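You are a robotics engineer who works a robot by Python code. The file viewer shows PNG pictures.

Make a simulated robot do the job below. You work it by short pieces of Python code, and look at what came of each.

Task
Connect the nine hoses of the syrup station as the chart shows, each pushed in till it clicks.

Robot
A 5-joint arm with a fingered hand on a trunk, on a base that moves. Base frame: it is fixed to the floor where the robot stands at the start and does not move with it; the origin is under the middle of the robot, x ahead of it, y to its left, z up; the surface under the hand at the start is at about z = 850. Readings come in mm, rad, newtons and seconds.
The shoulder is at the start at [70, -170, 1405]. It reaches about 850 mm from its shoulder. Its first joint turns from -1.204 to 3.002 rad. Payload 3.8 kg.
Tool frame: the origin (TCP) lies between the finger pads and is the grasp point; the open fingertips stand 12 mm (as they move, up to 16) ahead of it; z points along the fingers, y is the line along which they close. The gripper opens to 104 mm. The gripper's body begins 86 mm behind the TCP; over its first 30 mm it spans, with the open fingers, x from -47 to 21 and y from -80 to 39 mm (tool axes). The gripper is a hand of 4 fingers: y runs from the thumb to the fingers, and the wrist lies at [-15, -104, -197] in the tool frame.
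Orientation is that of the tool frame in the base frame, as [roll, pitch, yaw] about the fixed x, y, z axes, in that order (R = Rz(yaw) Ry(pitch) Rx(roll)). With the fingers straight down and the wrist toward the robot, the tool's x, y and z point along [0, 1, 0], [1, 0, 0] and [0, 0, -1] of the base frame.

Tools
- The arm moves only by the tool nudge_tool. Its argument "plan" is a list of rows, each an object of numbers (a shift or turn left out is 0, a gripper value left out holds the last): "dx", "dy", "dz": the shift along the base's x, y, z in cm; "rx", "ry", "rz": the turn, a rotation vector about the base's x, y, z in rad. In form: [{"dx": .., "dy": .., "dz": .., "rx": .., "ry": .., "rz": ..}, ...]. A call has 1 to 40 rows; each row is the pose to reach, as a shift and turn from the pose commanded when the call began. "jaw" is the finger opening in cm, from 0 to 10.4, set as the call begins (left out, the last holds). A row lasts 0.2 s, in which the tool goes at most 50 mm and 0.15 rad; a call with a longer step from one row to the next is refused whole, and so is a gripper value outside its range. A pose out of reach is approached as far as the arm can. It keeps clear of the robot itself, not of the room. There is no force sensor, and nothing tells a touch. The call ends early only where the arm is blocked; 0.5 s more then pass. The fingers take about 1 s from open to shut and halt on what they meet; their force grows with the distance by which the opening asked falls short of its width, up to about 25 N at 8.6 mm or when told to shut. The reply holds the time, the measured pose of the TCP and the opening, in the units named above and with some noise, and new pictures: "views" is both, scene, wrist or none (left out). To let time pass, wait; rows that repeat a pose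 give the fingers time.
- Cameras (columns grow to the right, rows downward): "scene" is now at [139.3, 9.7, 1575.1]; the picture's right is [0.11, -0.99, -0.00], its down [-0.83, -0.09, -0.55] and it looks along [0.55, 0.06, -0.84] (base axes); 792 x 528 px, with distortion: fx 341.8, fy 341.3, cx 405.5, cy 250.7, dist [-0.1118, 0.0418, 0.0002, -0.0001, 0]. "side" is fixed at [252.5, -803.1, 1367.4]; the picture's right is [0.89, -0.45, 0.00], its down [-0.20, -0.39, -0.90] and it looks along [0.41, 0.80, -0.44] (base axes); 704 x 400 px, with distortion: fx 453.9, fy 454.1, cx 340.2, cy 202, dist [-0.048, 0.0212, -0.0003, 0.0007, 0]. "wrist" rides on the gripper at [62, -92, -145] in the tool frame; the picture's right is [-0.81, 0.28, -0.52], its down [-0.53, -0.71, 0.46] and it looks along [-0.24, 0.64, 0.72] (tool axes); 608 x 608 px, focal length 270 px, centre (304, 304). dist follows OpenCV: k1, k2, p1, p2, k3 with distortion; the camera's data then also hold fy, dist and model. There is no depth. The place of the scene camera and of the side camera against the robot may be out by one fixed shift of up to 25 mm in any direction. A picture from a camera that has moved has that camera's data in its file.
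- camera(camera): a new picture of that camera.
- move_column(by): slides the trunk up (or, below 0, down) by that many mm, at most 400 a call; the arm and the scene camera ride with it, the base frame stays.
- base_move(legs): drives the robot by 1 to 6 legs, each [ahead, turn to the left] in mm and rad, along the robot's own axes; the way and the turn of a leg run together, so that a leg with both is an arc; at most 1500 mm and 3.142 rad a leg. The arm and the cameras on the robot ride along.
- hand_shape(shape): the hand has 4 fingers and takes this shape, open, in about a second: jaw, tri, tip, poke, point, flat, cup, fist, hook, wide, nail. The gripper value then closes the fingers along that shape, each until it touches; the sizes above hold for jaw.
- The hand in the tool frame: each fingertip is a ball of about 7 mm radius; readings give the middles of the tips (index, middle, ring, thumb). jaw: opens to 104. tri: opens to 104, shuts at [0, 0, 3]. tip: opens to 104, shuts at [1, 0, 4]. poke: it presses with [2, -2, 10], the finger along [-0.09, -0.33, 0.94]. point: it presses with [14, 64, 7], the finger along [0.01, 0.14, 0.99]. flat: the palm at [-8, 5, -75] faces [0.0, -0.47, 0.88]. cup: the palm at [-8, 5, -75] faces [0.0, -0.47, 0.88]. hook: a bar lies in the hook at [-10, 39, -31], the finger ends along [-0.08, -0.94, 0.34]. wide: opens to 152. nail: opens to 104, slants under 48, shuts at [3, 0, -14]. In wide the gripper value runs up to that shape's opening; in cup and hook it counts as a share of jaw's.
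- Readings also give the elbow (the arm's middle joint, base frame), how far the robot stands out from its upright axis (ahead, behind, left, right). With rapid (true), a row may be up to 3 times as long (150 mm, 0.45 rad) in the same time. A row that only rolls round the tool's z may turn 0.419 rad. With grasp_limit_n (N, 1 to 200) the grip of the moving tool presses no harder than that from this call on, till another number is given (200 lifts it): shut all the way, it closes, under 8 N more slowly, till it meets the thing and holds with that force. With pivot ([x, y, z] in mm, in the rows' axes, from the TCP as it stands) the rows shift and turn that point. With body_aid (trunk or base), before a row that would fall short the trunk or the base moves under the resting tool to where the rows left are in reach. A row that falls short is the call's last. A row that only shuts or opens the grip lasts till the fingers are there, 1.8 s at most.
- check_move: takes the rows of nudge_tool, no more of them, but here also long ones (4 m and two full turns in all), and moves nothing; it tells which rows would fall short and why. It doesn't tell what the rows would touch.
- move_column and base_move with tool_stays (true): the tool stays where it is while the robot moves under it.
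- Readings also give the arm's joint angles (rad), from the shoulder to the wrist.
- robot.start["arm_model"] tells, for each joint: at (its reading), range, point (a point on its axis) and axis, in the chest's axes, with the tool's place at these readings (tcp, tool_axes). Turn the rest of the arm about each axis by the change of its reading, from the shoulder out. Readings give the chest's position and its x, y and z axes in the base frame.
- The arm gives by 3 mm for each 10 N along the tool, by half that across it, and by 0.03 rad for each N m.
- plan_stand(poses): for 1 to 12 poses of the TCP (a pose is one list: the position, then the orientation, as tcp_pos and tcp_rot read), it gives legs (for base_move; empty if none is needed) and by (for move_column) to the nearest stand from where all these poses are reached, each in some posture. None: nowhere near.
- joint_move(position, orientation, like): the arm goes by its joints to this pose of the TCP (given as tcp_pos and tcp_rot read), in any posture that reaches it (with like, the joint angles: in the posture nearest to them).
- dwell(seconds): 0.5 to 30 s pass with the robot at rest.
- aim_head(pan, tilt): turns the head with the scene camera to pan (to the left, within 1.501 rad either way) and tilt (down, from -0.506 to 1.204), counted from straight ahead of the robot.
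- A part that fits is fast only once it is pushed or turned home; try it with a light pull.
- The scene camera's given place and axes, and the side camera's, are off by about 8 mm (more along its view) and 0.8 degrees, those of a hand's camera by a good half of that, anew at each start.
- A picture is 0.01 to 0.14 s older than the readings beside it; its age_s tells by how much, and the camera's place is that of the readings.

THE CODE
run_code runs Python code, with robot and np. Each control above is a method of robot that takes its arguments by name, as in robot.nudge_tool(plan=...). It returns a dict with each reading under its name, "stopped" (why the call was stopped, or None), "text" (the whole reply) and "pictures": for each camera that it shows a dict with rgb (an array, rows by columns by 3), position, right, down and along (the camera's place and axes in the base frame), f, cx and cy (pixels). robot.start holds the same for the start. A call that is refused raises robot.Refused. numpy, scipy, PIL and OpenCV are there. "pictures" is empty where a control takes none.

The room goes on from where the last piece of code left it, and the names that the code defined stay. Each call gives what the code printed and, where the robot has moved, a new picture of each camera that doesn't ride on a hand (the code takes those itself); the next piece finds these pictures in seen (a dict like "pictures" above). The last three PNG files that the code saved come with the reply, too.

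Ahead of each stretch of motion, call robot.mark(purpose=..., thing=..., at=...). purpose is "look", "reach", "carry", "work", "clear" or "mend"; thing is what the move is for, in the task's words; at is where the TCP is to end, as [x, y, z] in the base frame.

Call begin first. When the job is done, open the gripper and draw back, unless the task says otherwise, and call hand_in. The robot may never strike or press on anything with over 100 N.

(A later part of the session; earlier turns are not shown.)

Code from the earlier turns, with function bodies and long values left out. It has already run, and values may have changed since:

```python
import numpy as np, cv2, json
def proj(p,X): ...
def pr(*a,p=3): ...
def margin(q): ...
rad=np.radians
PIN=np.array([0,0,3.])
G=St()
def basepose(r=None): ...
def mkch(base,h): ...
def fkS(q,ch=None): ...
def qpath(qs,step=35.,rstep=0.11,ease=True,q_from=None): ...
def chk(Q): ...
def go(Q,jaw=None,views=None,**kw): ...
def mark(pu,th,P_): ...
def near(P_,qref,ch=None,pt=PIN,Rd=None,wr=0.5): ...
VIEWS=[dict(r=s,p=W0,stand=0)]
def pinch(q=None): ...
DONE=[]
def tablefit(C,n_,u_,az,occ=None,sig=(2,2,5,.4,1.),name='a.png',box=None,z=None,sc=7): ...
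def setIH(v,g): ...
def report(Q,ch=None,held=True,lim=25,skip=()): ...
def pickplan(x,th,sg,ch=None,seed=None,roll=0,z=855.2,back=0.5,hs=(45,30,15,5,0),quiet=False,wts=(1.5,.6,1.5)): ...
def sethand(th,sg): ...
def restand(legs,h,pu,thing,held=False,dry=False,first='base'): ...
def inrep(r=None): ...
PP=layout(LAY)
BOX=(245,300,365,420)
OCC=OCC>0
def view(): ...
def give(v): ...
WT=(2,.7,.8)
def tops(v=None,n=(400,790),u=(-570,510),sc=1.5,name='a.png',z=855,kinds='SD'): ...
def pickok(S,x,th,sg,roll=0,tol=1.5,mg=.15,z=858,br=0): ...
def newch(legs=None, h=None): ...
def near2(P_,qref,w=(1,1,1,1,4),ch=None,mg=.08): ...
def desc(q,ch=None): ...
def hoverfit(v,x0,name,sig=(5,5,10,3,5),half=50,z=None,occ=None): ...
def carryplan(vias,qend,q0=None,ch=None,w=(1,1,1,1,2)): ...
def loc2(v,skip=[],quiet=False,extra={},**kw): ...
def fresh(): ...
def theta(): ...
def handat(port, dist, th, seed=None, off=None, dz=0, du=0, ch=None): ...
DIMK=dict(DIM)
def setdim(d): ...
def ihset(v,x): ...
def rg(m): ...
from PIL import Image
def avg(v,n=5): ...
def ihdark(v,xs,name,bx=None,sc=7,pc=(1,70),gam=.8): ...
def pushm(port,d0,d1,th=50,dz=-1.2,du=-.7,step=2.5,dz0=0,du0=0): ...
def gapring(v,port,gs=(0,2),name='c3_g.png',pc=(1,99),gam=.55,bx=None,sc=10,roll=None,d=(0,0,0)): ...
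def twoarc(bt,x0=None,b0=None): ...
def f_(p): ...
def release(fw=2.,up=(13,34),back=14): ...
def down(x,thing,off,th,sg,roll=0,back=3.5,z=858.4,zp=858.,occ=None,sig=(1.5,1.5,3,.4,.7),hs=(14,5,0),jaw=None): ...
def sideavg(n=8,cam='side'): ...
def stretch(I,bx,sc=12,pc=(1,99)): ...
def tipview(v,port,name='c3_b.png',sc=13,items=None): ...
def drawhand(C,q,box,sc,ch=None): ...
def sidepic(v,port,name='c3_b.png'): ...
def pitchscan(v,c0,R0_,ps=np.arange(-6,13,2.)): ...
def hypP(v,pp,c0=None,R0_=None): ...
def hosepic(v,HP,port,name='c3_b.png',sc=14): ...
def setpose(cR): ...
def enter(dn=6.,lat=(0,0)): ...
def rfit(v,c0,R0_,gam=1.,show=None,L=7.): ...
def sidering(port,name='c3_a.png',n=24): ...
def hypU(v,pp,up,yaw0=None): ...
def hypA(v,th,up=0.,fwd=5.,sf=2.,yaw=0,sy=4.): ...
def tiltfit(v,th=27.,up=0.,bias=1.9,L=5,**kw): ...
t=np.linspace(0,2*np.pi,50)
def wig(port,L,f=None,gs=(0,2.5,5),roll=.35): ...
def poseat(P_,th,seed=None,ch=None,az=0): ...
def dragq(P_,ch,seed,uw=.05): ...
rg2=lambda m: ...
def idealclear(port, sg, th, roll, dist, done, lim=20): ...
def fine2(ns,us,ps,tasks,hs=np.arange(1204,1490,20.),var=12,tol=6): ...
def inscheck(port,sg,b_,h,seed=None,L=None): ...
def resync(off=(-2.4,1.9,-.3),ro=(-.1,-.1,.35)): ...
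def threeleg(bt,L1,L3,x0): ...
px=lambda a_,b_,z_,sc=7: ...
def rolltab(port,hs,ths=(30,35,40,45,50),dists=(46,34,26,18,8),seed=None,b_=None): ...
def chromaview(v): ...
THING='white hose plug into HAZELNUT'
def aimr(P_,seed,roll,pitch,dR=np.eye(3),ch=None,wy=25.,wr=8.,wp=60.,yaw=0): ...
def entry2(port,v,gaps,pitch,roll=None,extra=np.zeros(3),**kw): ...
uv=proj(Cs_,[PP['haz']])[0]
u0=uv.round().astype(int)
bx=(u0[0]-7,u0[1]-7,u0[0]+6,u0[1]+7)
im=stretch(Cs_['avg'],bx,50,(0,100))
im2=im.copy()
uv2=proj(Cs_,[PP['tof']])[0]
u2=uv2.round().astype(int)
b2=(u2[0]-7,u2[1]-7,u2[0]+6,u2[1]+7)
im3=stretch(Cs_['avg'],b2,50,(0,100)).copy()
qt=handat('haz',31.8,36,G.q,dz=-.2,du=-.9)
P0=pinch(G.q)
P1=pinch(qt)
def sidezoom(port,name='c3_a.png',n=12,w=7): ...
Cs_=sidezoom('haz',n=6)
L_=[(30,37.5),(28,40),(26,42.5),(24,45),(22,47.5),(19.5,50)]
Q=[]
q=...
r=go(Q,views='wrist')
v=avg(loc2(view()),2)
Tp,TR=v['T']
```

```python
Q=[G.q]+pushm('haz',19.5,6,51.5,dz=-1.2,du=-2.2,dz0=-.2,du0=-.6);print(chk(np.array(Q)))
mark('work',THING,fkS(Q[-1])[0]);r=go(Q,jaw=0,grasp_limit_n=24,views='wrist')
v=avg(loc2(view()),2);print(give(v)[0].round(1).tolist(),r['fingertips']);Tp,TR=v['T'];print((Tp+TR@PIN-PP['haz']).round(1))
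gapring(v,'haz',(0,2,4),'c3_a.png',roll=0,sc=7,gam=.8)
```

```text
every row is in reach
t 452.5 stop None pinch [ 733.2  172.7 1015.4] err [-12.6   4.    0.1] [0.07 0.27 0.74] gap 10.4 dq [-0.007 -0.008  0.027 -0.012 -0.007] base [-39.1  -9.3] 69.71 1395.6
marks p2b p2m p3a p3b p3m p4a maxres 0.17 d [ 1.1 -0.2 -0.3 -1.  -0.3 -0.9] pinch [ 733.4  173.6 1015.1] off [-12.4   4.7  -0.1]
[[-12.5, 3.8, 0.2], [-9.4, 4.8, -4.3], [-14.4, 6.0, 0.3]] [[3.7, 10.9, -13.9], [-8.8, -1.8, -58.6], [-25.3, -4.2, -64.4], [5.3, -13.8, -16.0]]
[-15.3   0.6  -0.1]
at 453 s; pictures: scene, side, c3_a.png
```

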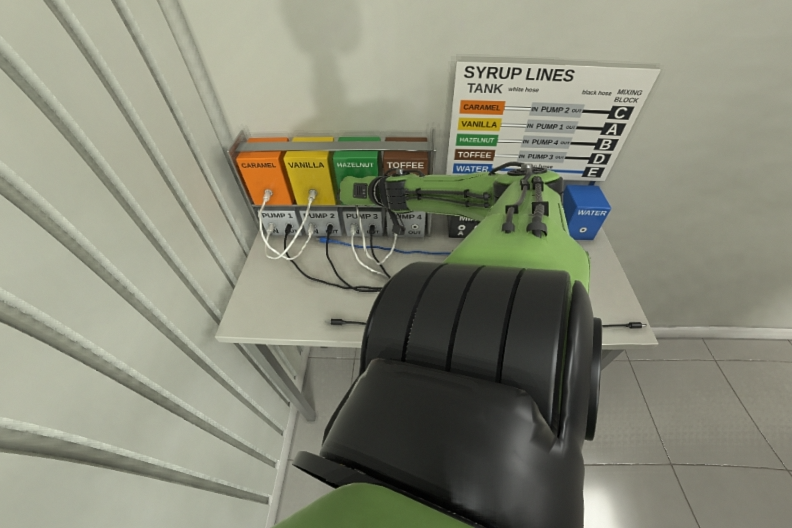

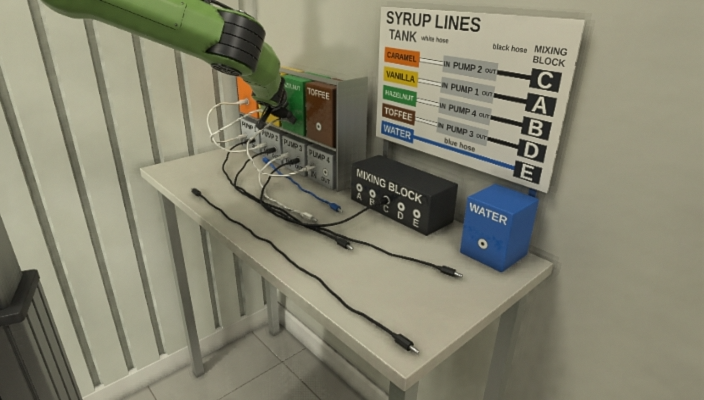

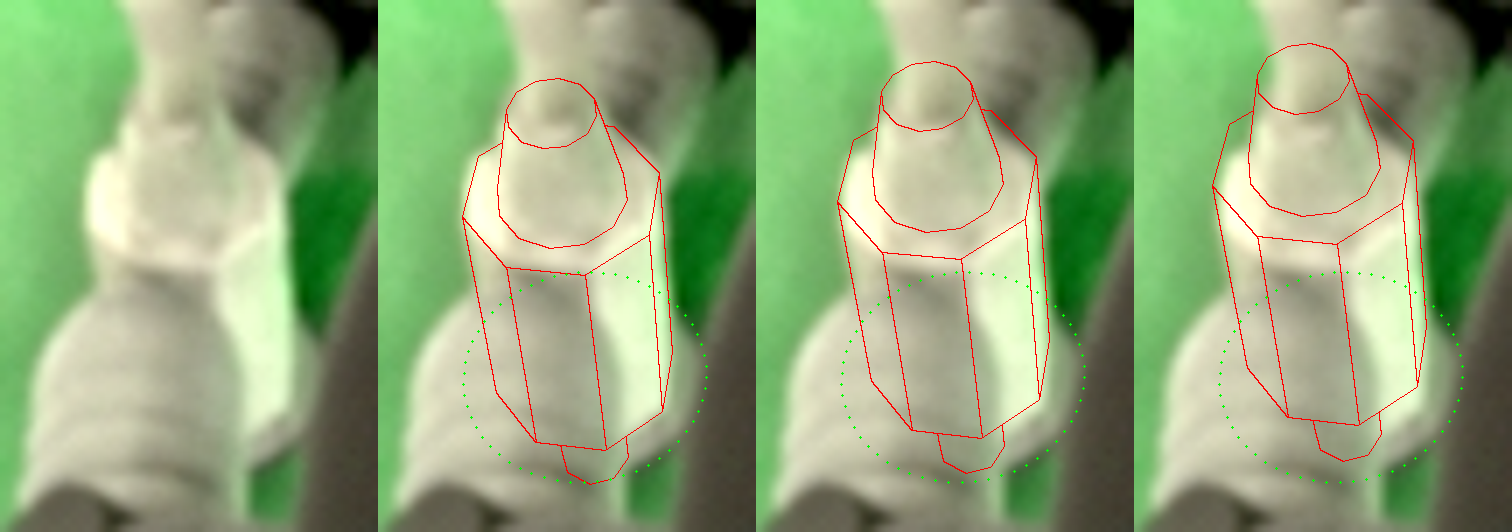

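```python
Q=pushm('haz',6,21.5,51.5,dz0=-1.2,dz=-.3,du0=-2.2,du=.6,step=5.2)
mark('work','white hose plug in HAZELNUT, light pull',fkS(Q[-1])[0]);r=go(Q,jaw=0,grasp_limit_n=18,views='wrist')
v=avg(loc2(view()),2);print(give(v)[0].round(1).tolist(),r['fingertips']);Tp,TR=v['T'];print((Tp+TR@PIN-PP['haz']).round(1))
gapring(v,'haz',(0,2,4),'c3_a.png',roll=0,sc=7,gam=.8)
tops(None,name='c3_b.png',kinds='SD')
```

```text
t 453.6 stop None pinch [ 728.9  171.1 1014.8] err [-1.4 -0.7 -1.4] [-0.14  0.44  0.01] gap 8.7 dq [-0.009  0.008  0.011 -0.007  0.012] base [-39.1  -9.3] 69.71 1395.6
marks p2b p3a p3b p3m p4a maxres 0.14 d [ 1.4 -0.4  0.5 -0.1 -0.4 -0.8] pinch [ 729.9  171.7 1015. ] off [-0.4 -0.  -1.1]
[[-1.3, -0.7, -1.3], [-2.2, 0.7, 0.7], [-2.2, 1.5, -1.8]] [[6.4, 10.3, -12.9], [-8.8, -1.8, -58.6], [-25.3, -4.2, -64.4], [1.3, -13.1, -16.1]]
[-18.8  -1.3  -0.2]
at 454 s; pictures: scene, side, c3_a.png, c3_b.png
```

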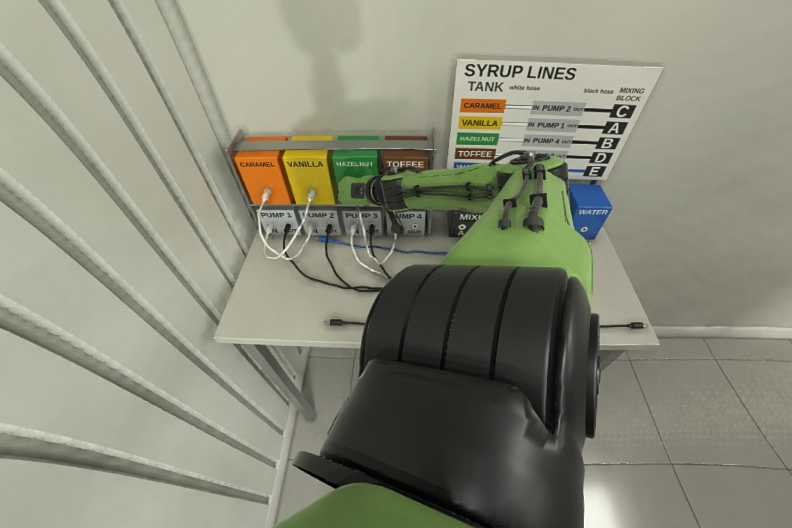

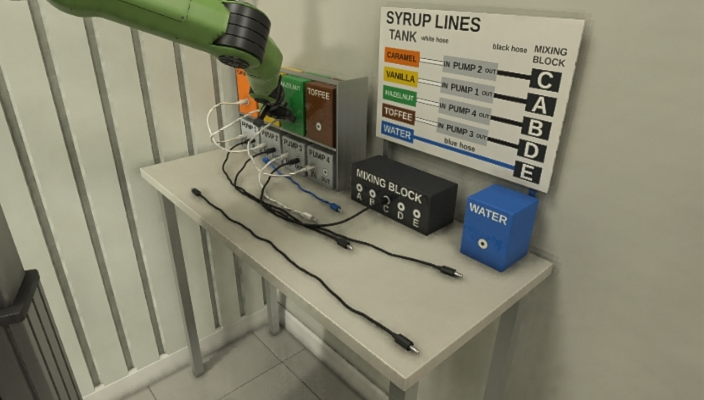

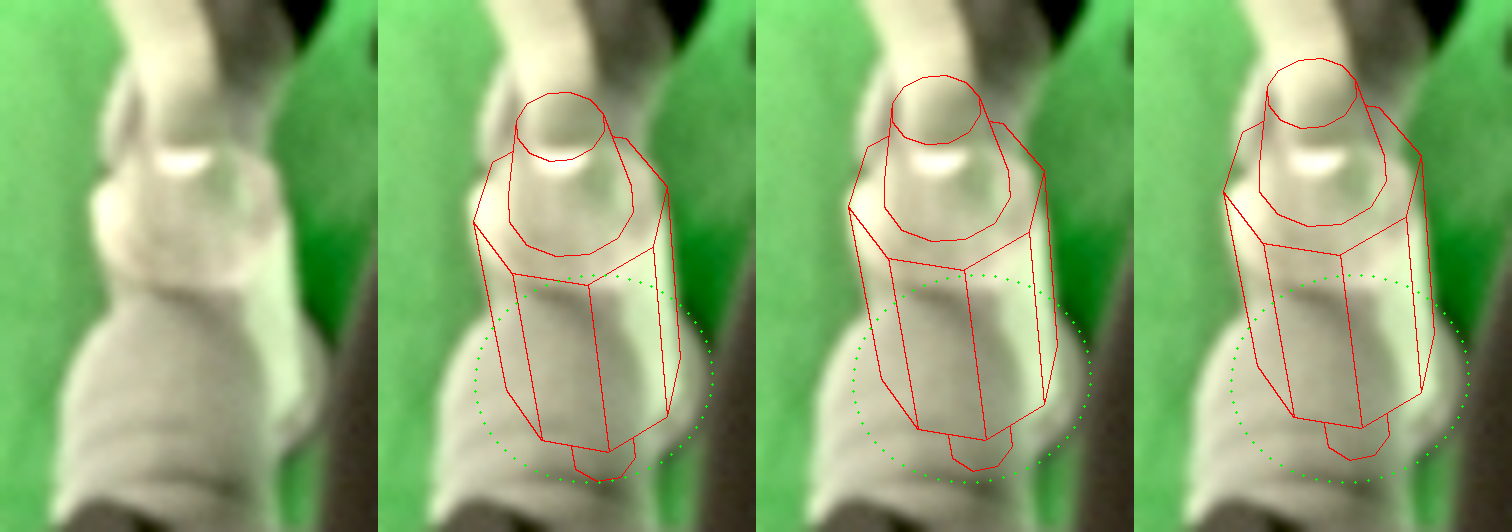

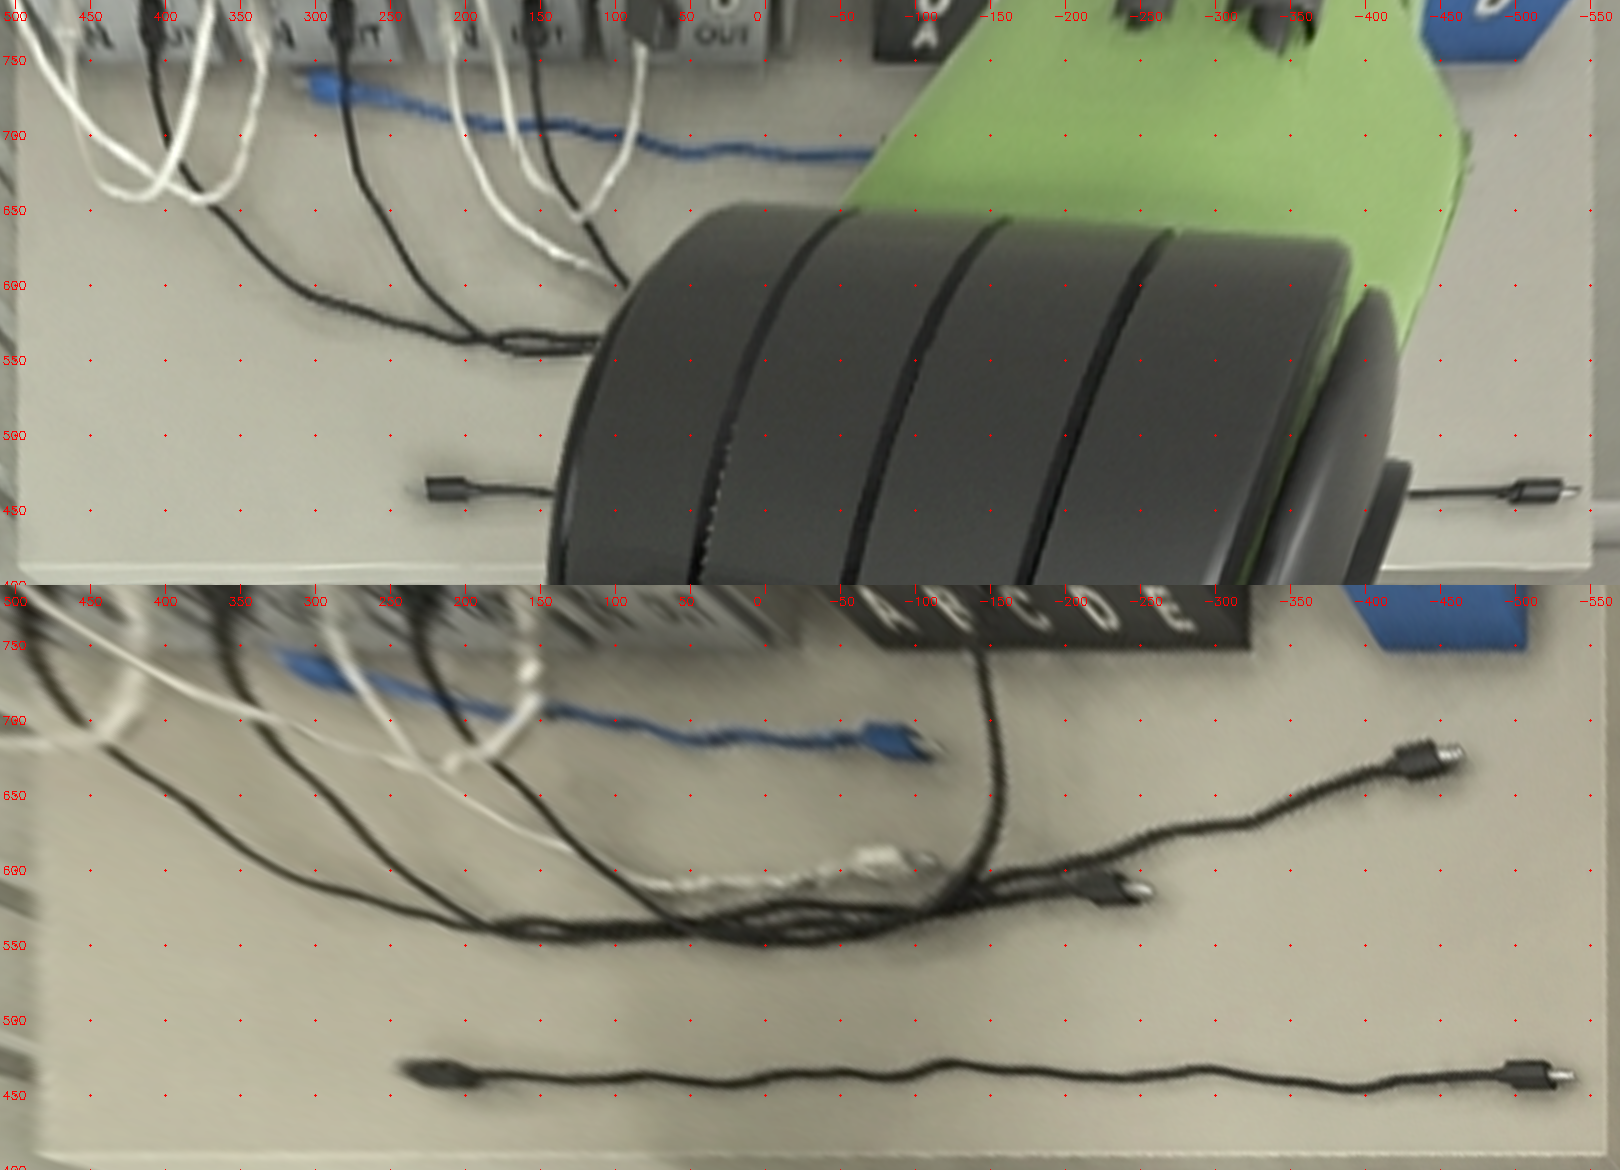

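```python
DONE.append('haz');b0,h0=basepose();hs=np.arange(1204,1490,30.)
print('     ',' '.join('%5d'%h for h in hs))
for hd in (40,46,52,58,64,69.7):
    S_=np.array([[b0[0],b0[1],rad(hd),h_] for h_ in hs])
    for th_,ro in ((28,1.5),):
        ok,q,res=pickok(S_,np.array([463,213,90.]),th_,1,roll=ro,tol=90);print('%4.0f '%hd,' '.join('%5.1f'%r_ if o and q_[2]>.45 else '    -' for r_,o,q_ in zip(res,ok,q)),q[ok][0].round(2) if ok.any() else '')
S_=np.array([[b0[0],b0[1],b0[2],h_] for h_ in hs])
for th_ in (22,28,32):
  for ro in (-2,1.5,5):
    ok,q,res=pickok(S_,np.array([463,213,90.]),th_,1,roll=ro,tol=90);print(th_,ro,' '.join('%5.1f'%r_ if o and q_[2]>.45 else '    -' for r_,o,q_ in zip(res,ok,q)))
G.sg=1;OFFp=np.array([-2.8,1.8,-.5])
for hd in (54,57,60):
    print('4out',hd);rolltab('4out',(1300,1340,1380),ths=(24,27,31),seed=np.array([.41,.68,.61,-1.29,2.59]),b_=[b0[0],b0[1],hd])
G.sg=-1
```

```text
1204  1234  1264  1294  1324  1354  1384  1414  1444  1474
  40   14.2  13.7  13.4  13.0  12.7  12.5  12.3  12.2  12.0  11.9 [ 0.1  -0.09  2.09 -1.39  0.83]
  46   10.5  10.9  11.3  11.6  11.9  12.1  12.3  12.4  12.5  12.6 [ 0.05  0.09  2.15 -1.45  1.02]
  52    6.3   7.8   9.0  10.1  10.9  11.7  12.2  12.7  13.1  13.4 [-0.02  0.28  2.2  -1.48  1.24]
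  58    1.9   4.5   6.7   8.6  10.1  11.3  12.3  13.1  13.7  14.2 [-0.12  0.51  2.25 -1.49  1.49]
  64   -2.2   1.6   4.7   7.3   9.4  11.1  12.5  13.6  14.4  15.1 [-0.28  0.76  2.29 -1.46  1.81]
  70   -4.9  -0.3   3.5   6.6   9.1  11.1  12.8  14.1  15.2  16.0 [-0.5   1.08  2.32 -1.4   2.23]
22 -2  -1.5   3.4   7.4  10.7  13.3  15.5  17.3  18.7  19.9  20.8
22 1.5  -7.8  -2.7   1.6   5.1   8.1  10.5  12.4  14.1  15.4  16.5
22 5 -14.0  -8.7  -4.2  -0.4   2.7   5.3   7.5   9.3  10.8  12.1
28 -2   0.8   5.2   8.8  11.7  14.0  15.9  17.3  18.5  19.4  20.1
28 1.5  -4.9  -0.3   3.5   6.6   9.1  11.1  12.8  14.1  15.2  16.0
28 5 -10.3  -5.8  -1.9   1.4   4.1   6.3   8.2   9.6  10.9  11.8
32 -2   3.4   7.3  10.4  12.9  14.9  16.5  17.7  18.6  19.3  19.8
32 1.5  -1.8   2.1   5.4   8.1  10.3  12.0  13.4  14.4  15.3  15.9
32 5  -6.6  -2.9   0.4   3.2   5.5   7.4   9.0  10.2  11.2  11.9
4out 54
1300  | th24:  10  11  12  12  13 | th27:  12  12  13  13  14 | th31:  13  14  15  15  16
1340  | th24:  12  13  13  14  15 | th27:  13  14  15  15  16 | th31:  15  16  17  17  18
1380  | th24:  14  15  16  17  18 | th27:  16  16  17  18  19 | th31:  18  18  19  20  20
4out 57
1300  | th24:   7   7   8   9  10 | th27:   8   9   9  10  11 | th31:  10  10  11  11  12
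1340  | th24:   8   9  10  11  12 | th27:  10  11  11  12  13 | th31:  12  12  13  14  14
1380  | th24:  11  12  13  14  15 | th27:  12  13  14  15  16 | th31:  14  15  16  16  17
4out 60
1300  | th24:   3   4   4   5   6 | th27:   4   5   5   6   7 | th31:   5   6   7   8   8
1340  | th24:   5   6   7   7   9 | th27:   6   7   8   8   9 | th31:   8   9   9  10  11
1380  | th24:   7   9   9  10  12 | th27:   9  10  10  11  13 | th31:  11  12  12  13  14
at 454 s; pictures: none, as the robot has not moved
```

```python
sethand(51,-1);Qa=release(fw=1.5,up=(13,30),back=16)
hK=1300;chK=mkch(b0,hK);setdim(DIMK) if 0 else None
ok,q,res=pickok(np.array([[b0[0],b0[1],b0[2],hK]]),np.array([463,213,90.]),27,1,roll=4,tol=90);print(q,res)
sethand(27,1)
qs=pickplan(np.array([463.,213,90])-[-2.5,1.5,0],27,1,ch=chK,seed=q[0],roll=4,z=858.2,back=4.5,hs=(24,10,0),wts=WT)
for q_ in qs: print(desc(q_,chK),margin(q_[None]).round(2))
qhv=qs[0];print(desc(qhv));print(desc(Qa[-1]))
vi=carryplan([[640,180,1055],[545,200,1030]],qhv,q0=Qa[-1]);Qb=qpath(vi+[qhv],q_from=Qa[-1],step=42);report(Qa,held=False,lim=12,skip=['haz']);report(Qb,held=False,lim=35);print(len(Qa),len(Qb),chk(np.array(list(Qa)+list(Qb))))
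for q_ in Qb[::3]: print(desc(q_))
```

```text
[[-0.44  0.72  2.05 -1.19  1.93]] [3.11]
pick q [-0.45  0.77  2.06 -1.19  1.94] err roll,pitch,yaw [ 0.9 -1.8  1.7] 0.11
q [-0.47  0.83  2.13 -1.24  2.03] pinch [466. 207. 882.] az 90 el 0 roll 1 cam [ 371.  210. 1036.] wrist [ 359.  119. 1041.] elbow [ 352. -163. 1083.] [0.39]
q [-0.46  0.79  2.09 -1.22  1.98] pinch [466. 207. 868.] az 90 el 0 roll 2 cam [ 373.  211. 1023.] wrist [ 361.  120. 1029.] elbow [ 344. -161. 1074.] [0.43]
q [-0.45  0.77  2.06 -1.19  1.94] pinch [466. 207. 858.] az 91 el -1 roll 2 cam [ 374.  212. 1013.] wrist [ 364.  121. 1021.] elbow [ 338. -159. 1068.] [0.46]
q [-0.47  0.83  2.13 -1.24  2.03] pinch [466. 207. 978.] az 90 el 0 roll 1 cam [ 371.  210. 1132.] wrist [ 359.  119. 1136.] elbow [ 352. -163. 1179.]
q [-0.62  1.48  1.53 -0.4   0.61] pinch [ 714.  171. 1049.] az -145 el -73 roll 4 cam [ 564.   84. 1097.] wrist [ 580.   86. 1187.] elbow [ 463. -114. 1353.]
q [-0.6   1.44  1.86 -0.93  1.03] pinch [ 641.  181. 1054.] az 147 el -66 roll -8 cam [ 471.  148. 1105.] wrist [ 492.  119. 1189.] elbow [ 459. -120. 1342.]
q [-0.55  1.22  2.07 -1.12  1.52] pinch [ 545.  201. 1029.] az 119 el -32 roll -16 cam [ 394.  192. 1127.] wrist [ 419.  119. 1177.] elbow [ 431. -146. 1282.]
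clear rack/rpip:7@1 rack/ttip:9@0 rack/rdip:9@1 rack/itip:10@0 rack/tip2:10@1 | margin 0.53
clear haz/itip:22@0 rack/rpip:24@0 haz/ttip:25@0 rack/rdip:28@0 rack/itip:31@0 rack/ttip:32@0 haz/idip:32@0 rack/idip:33@0 rack/mpip:33@0 rack/mdip:35@0 | margin 0.39
5 22 every row is in reach
q [-0.62  1.48  1.56 -0.45  0.64] pinch [ 710.  172. 1049.] az -149 el -73 roll 3 cam [ 557.   89. 1096.] wrist [ 574.   90. 1187.] elbow [ 463. -114. 1353.]
q [-0.61  1.46  1.75 -0.78  0.86] pinch [ 672.  175. 1053.] az 171 el -72 roll -2 cam [ 504.  126. 1099.] wrist [ 523.  111. 1187.] elbow [ 462. -117. 1349.]
q [-0.6   1.42  1.91 -0.98  1.12] pinch [ 622.  186. 1052.] az 139 el -61 roll -11 cam [ 453.  158. 1109.] wrist [ 477.  121. 1189.] elbow [ 457. -123. 1336.]
q [-0.57  1.32  2.02 -1.06  1.34] pinch [ 576.  196. 1040.] az 127 el -46 roll -15 cam [ 414.  179. 1118.] wrist [ 442.  121. 1184.] elbow [ 446. -136. 1310.]
q [-0.55  1.21  2.08 -1.12  1.55] pinch [ 542.  201. 1028.] az 118 el -31 roll -16 cam [ 392.  193. 1128.] wrist [ 417.  119. 1175.] elbow [ 429. -147. 1278.]
q [-0.52  1.08  2.11 -1.18  1.74] pinch [ 515.  202. 1011.] az 108 el -18 roll -12 cam [ 382.  203. 1133.] wrist [ 396.  117. 1163.] elbow [ 407. -157. 1243.]
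q [-0.49  0.94  2.12 -1.22  1.91] pinch [486. 204. 992.] az 98 el -6 roll -4 cam [ 375.  208. 1134.] wrist [ 374.  117. 1148.] elbow [ 377. -162. 1205.]
q [-0.47  0.83  2.13 -1.24  2.03] pinch [466. 207. 978.] az 90 el 0 roll 1 cam [ 371.  210. 1132.] wrist [ 359.  119. 1136.] elbow [ 352. -163. 1179.]
at 454 s; pictures: scene, side
```

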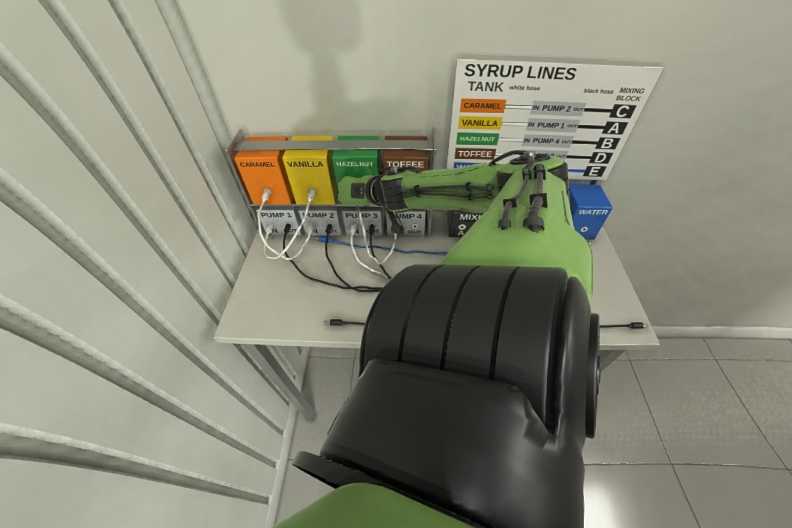

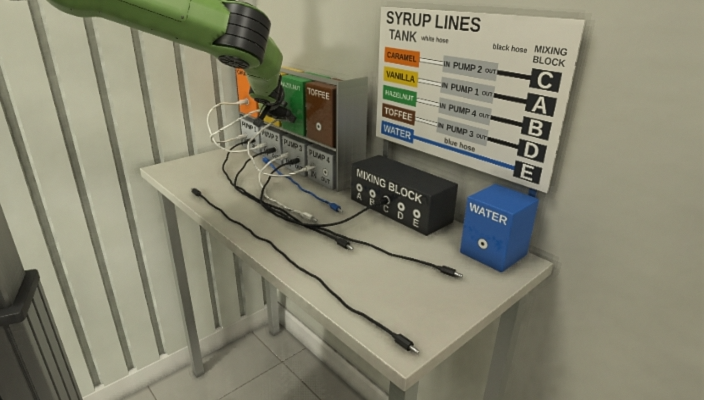

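```python
setdim(DIMK);THP='black hose plug for P4 OUT'
mark('clear','white hose plug in HAZELNUT',fkS(Qa[-1])[0]);r=go(Qa,jaw=2.4,grasp_limit_n=200)
mark('reach',THP,fkS(qhv,chK)[0]);r=go(Qb)
restand(None,hK,'reach',THP);newch(h=hK)
v=avg(fresh(),3);x,g=hoverfit(v,[463,213,90],'c3_a.png',z=857.6,half=55,sig=(3,3,5,.5,2),occ=None)
```

```text
t 455.1 stop None pinch [ 710.4  173.2 1047.4] err [-3.9  2.  -1.4] [-0.13  0.37  0.  ] gap 24.4 dq [-0.01   0.01   0.015 -0.014  0.014] base [-39.1  -9.3] 69.71 1395.6
t 460.1 stop None pinch [461.8 206.6 977. ] err [-3.7 -0.4 -0.8] [0.07 0.22 0.18] gap 24.4 dq [ 0.001 -0.006  0.007 -0.003 -0.007] base [-39.1  -9.3] 69.71 1395.6
restand clear {'table': (25, 'itip')} end [-39.11  -9.35] 69.7
t 461.8 stop None pinch [461.  207.5 881.7] err [ -4.6   0.5 -96.1] [0.08 0.32 0.29] gap 24.4 dq [ 0.001 -0.01   0.003  0.001 -0.01 ] base [-39.1  -9.3] 69.71 1395.6
stand [-39.1  -9.3] 69.71 1301.2 raw [ -39.7  -10.  1301.2]
marks 4out p2a p2b p2m p3a p3b p3m p4b p4m p4i maxres 0.05 d [ 0.4 -0.2 -0.1 -1.   0.2 -0.1] pinch [462.4 207.5 881.8] off [-3.1  0.5 -1.6]
table fit [462.5 210.8  90.7 857.5   2.7   0.3] 258.9
at 462 s; pictures: scene, side, c3_a.png
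```

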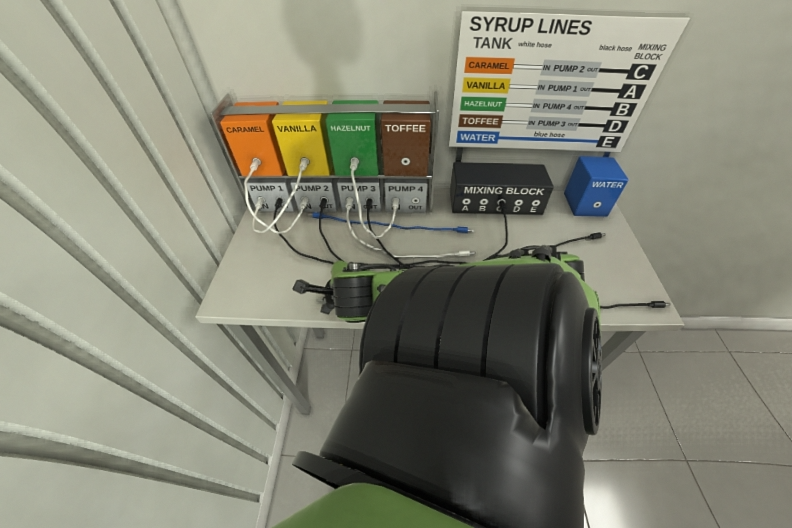

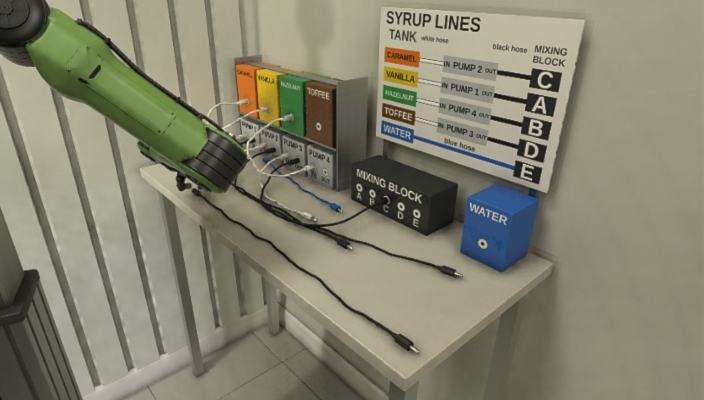

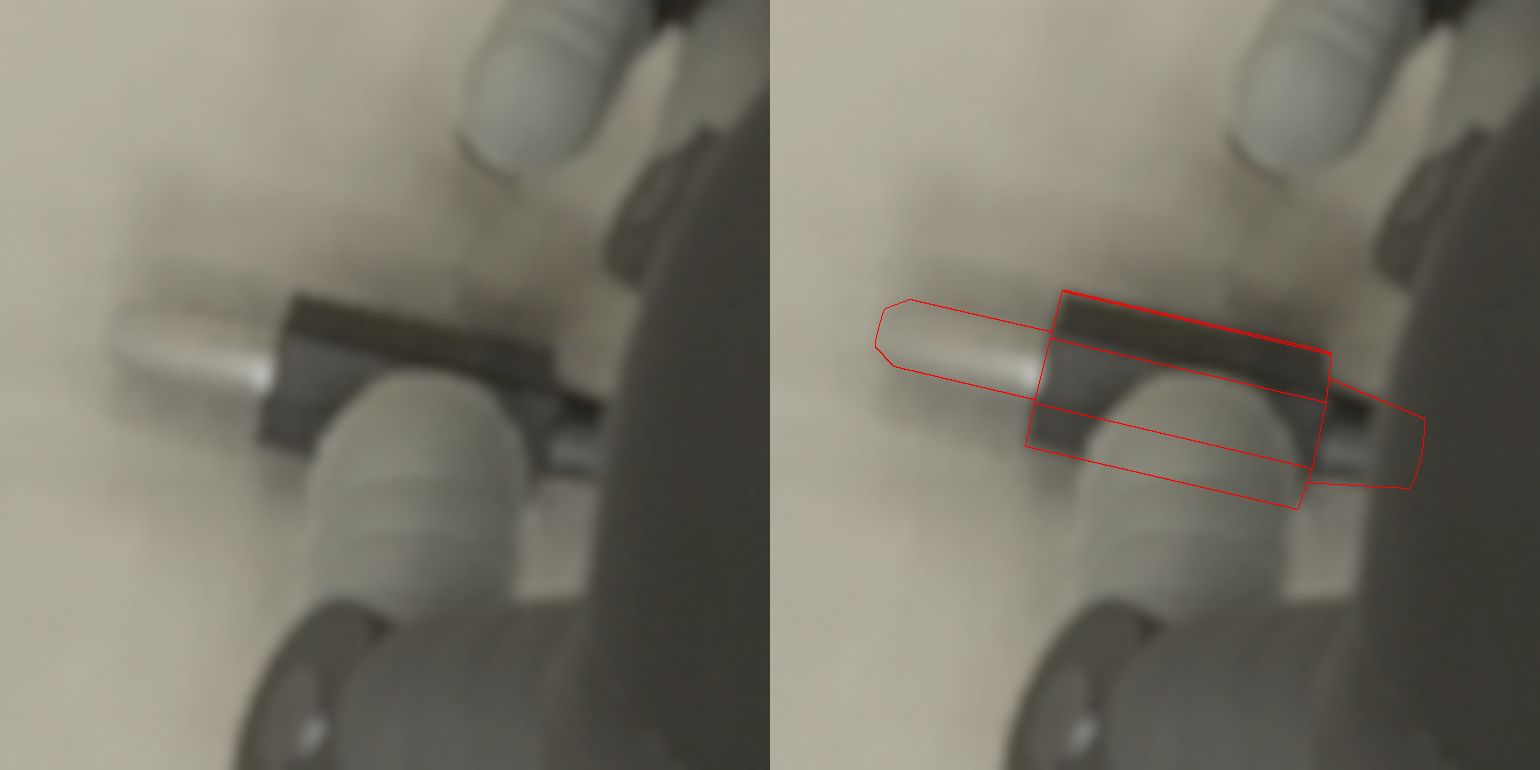

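```python
x,g,v=down(x,THP,v['off'],28.5,1,roll=3.,back=4.5,z=857.9,zp=857.7,hs=(9,3,0),sig=(1,1,2,.3,.7));print(G.r['fingertips'])
```

```text
pick q [-0.47  0.79  2.06 -1.16  1.94] err roll,pitch,yaw [ 1.5 -3.1  2.7] 0.17
t 462.7 stop None pinch [461.7 206.3 859.7] err [-4.1  0.5  0.1] [0.26 0.33 0.04] gap 24.2 dq [ 0.002 -0.01   0.005 -0.005 -0.006] base [-39.1  -9.3] 69.71 1301.2
marks 4out p1b p2a p2b p2m p3a p3b p3m p4b p4m p4i maxres 0.16 d [ 0.6  0.4 -0.7 -1.2  1.3 -0. ] pinch [462.9 206.5 858.7] off [-2.8  0.6 -0.9]
table fit [461.9 210.5  89.2 857.7   0.4   0.3] 326.9
tips z [856.9, 859.4] tips-plug (fwd,left,up) [-4.5 -2.   0.5] PIN-plug [-4.  -1.   1.1]
[[1.9, 18.9, -13.7], [-9.6, -4.2, -47.3], [-25.3, -6.3, -54.8], [2.8, -19.5, -14.3]]
at 463 s; pictures: scene, side, c3_a.png
```

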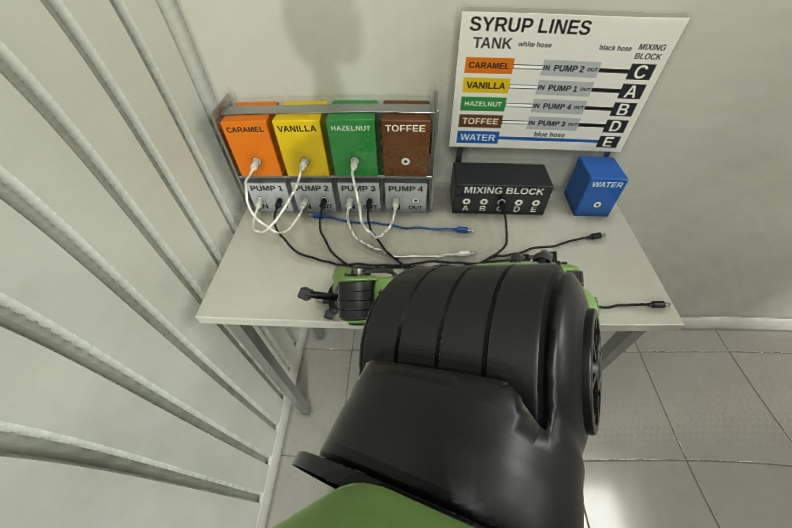

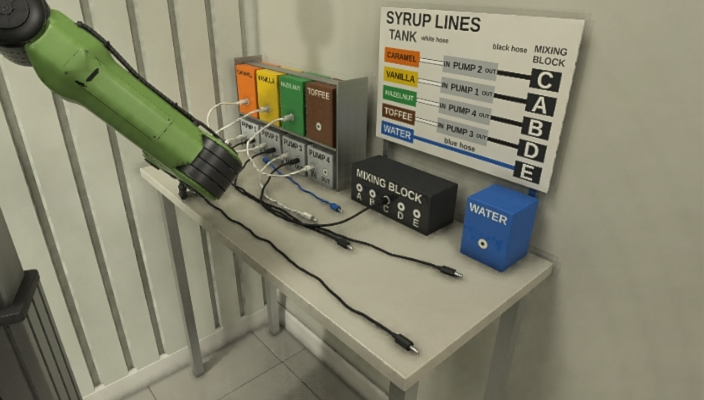

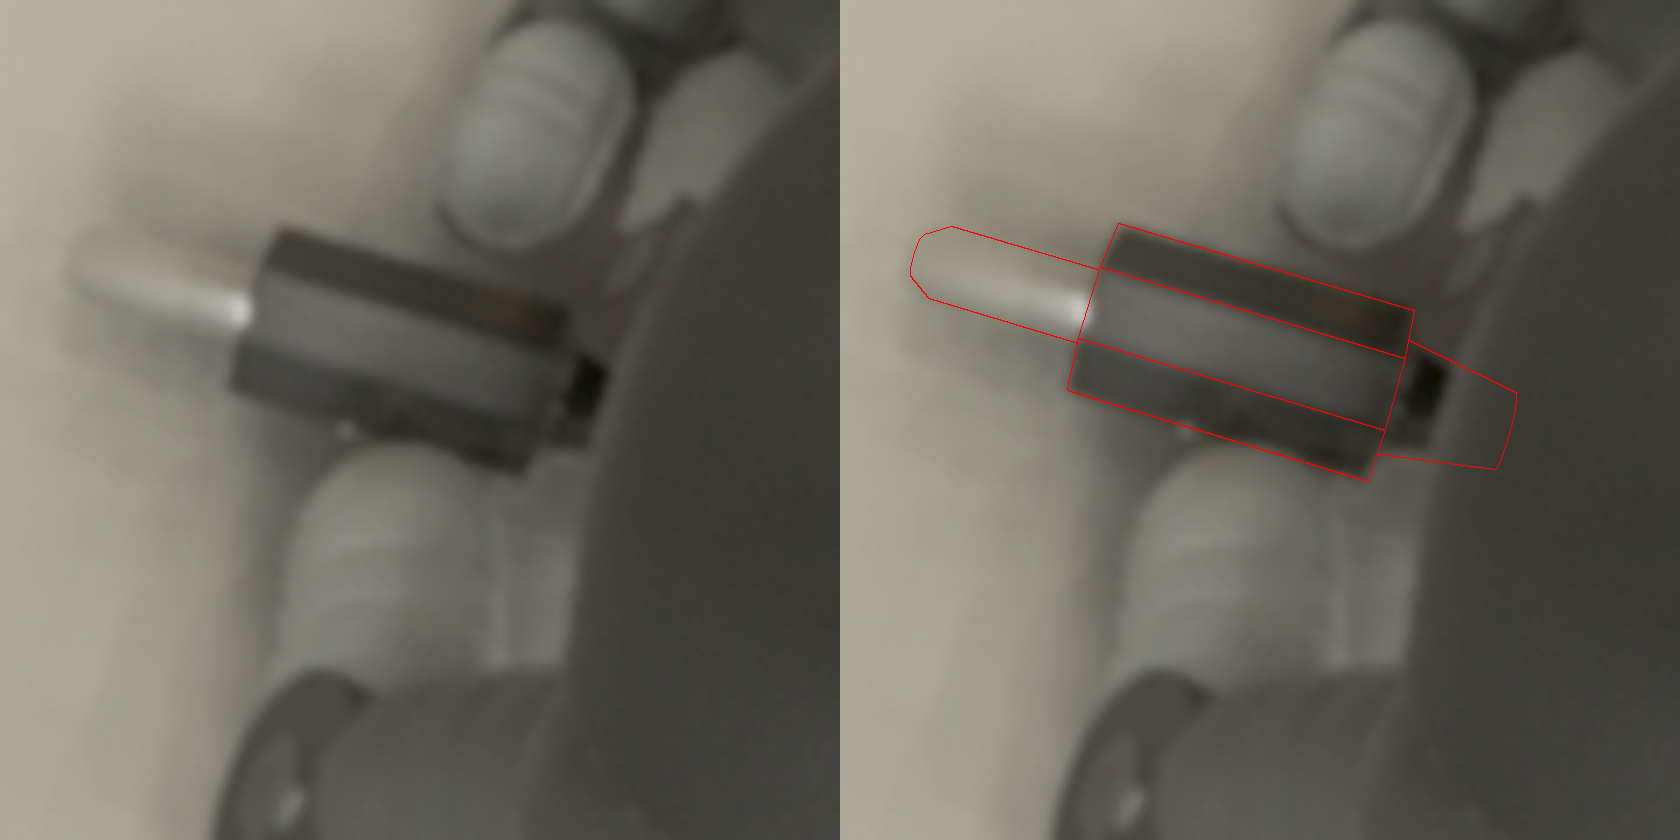

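```python
q=near(pinch(G.q)+[-1.2,0,-.1],G.q,wr=2);mark('reach',THP,fkS(q)[0]);r=go([q]*3,jaw=0,grasp_limit_n=6,views='wrist')
v=avg(loc2(view()),3);Tp,TR=v['T'];print('tips',[(Tp+TR@np.array(r['fingertips'][i])).round(1) for i in (0,3)],r['fingertips'])
x,g=tablefit(v['C'],*x[:3],OCC,box=BOX,sig=(1.5,1.5,4,.3,.8),name='c3_a.png',z=857.7,sc=7);setIH(v,g);inrep();G.ref=(v,G.c.copy(),G.Rp.copy());vtab=v
th0=theta();cR,x_,s_=hypA(v,th0,-.5);pr('hypA',x_,s_,p=1);o=rfit(v,*cR,gam=1.,L=5);pr('rfit on table',o[0],o[2],p=2)
```

```text
t 463.8 stop None pinch [461.2 206.5 856. ] err [-3.5  0.7 -3.5] [ 0.23  0.39 -0.03] gap 13.4 dq [ 0.002 -0.012  0.005 -0.005 -0.006] base [-39.1  -9.3] 69.71 1301.2
marks 4out p1b p2a p2b p2m p3a p3b p3m p4b p4m p4i maxres 0.13 d [ 0.4 -0.1  0.5 -1.3 -0.4 -0.7] pinch [461.5 206.3 857.4] off [-3.1  0.5 -2.1]
tips [array([473.8, 206.7, 857.4]), array([448.4, 206.3, 858.8])] [[4.0, 11.0, -14.5], [-9.4, -3.7, -49.3], [-25.2, -7.4, -57.0], [2.8, -14.4, -15.3]]
table fit [461.7 210.5  88.2 857.6   0.6   0.2] 297.9
plug centre vs tips (fwd,left,up) [ 4.  -0.6 -0.5] yaw -2.7 theta 24.4 tip dist 25.4
hypA [ 4.2 -0.4 -0.5 -4.9  0.1] 297.5550527986475
rfit on table [ 0.11  0.14 -0.47  1.72 -0.    7.82  0.81] 0.031120931311011076
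at 464 s; pictures: scene, side, c3_a.png
```

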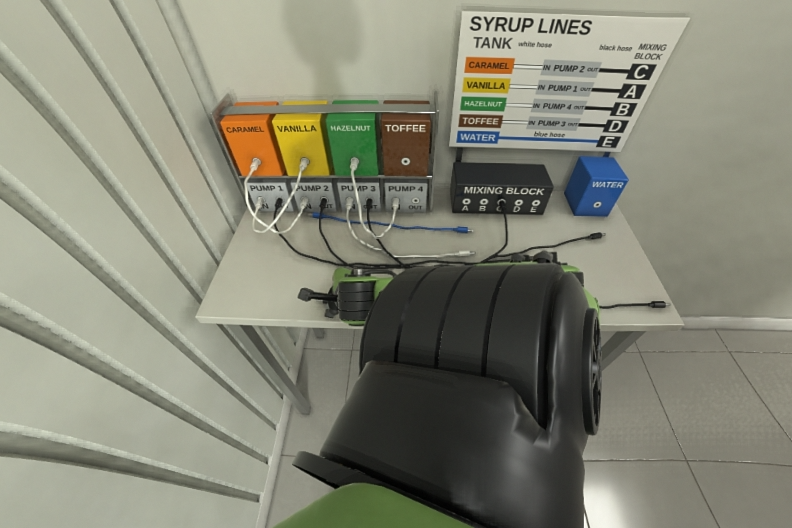

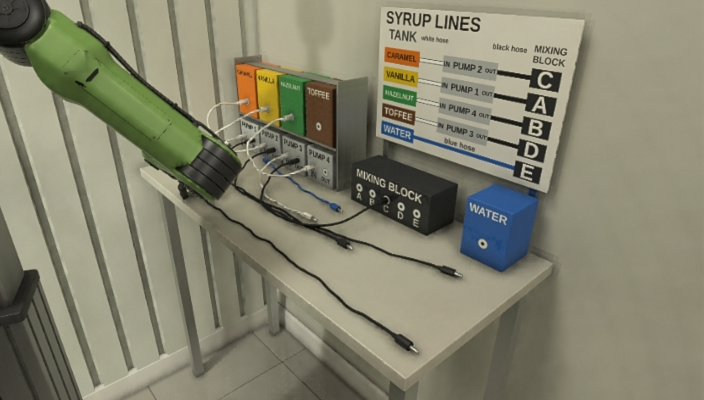

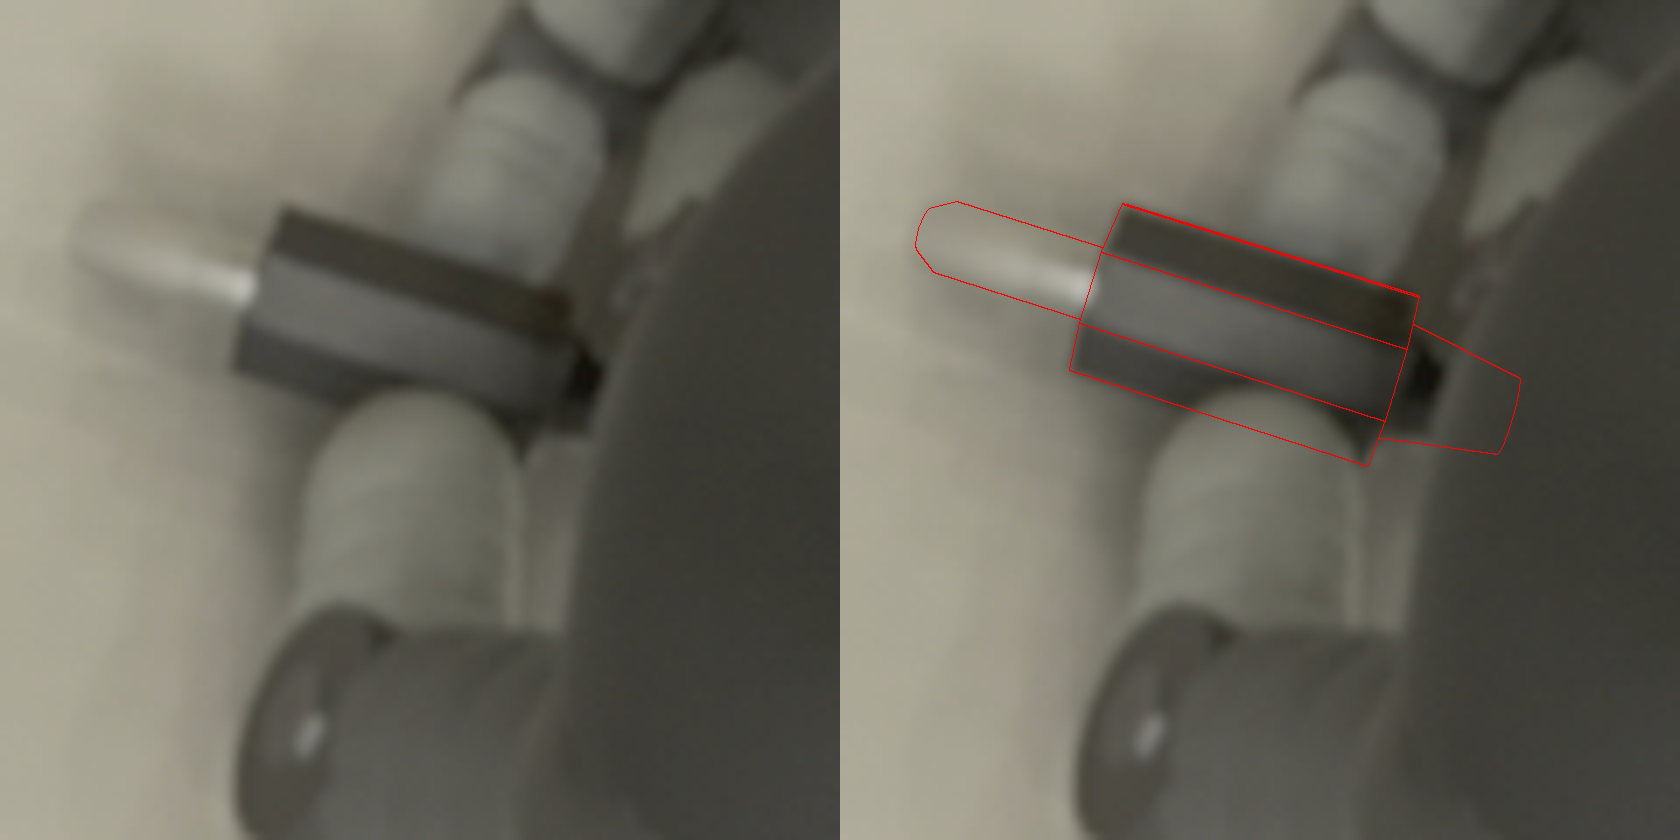

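```python
b0,h0=basepose();chT=mkch([b0[0],b0[1],rad(54)],h0);OFFp=np.array([-3,1.,-1.2])
qe=handat('4out',46,26,np.array([.2,.5,1.2,-1.4,2.4]),ch=chT);print(desc(qe,chT))
ql=near(pinch(G.q)+[3,0,28],G.q,wr=2)
qp2=near2(np.array([588,18,935.]),qe*.75+ql*.25,ch=chT,w=(1,1,1,1,2));print(desc(qp2,chT));print('before turn',desc(qp2))
vi=carryplan([[505,205,920]],qp2,q0=ql)
Q=qpath([ql]+vi+[qp2],step=36);report(Q,lim=25);print(len(Q),chk(Q))
restand([[0,rad(54)-b0[2]]],None,'carry','x',held=True,dry=qp2)
```

```text
q [ 0.43  0.66  1.15 -1.73  2.46] pinch [706.  26. 897.] az -5 el 0 roll 11 cam [ 711.   94. 1064.] wrist [ 620.  105. 1072.] elbow [ 390.  -62. 1071.]
q [-0.04  0.75  1.92 -1.93  2.35] pinch [589.  18. 934.] az 20 el 2 roll 1 cam [ 552.  106. 1087.] wrist [ 464.   79. 1092.] elbow [ 338. -174. 1053.]
before turn q [-0.04  0.75  1.92 -1.93  2.35] pinch [558. 187. 934.] az 35 el 2 roll 1 cam [ 498.  262. 1087.] wrist [ 421.  212. 1092.] elbow [ 369.  -65. 1053.]
q [-0.29  0.81  2.12 -1.6   2.18] pinch [505. 205. 920.] az 64 el 2 roll 0 cam [ 415.  241. 1072.] wrist [ 371.  160. 1075.] elbow [ 360. -125. 1068.]
clear table/itip:13@0 table/ttip:14@0 table/plug:14@0 table/tip2:16@0 table/idip:18@0 table/rpip:18@0 table/ntip:20@0 table/rdip:21@0 table/mpip:23@0 table/mdip:23@0 | margin 0.08
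12 every row is in reach
restand clear {} end [-39.11  -9.35] 54.0
at 464 s; pictures: scene, side
```

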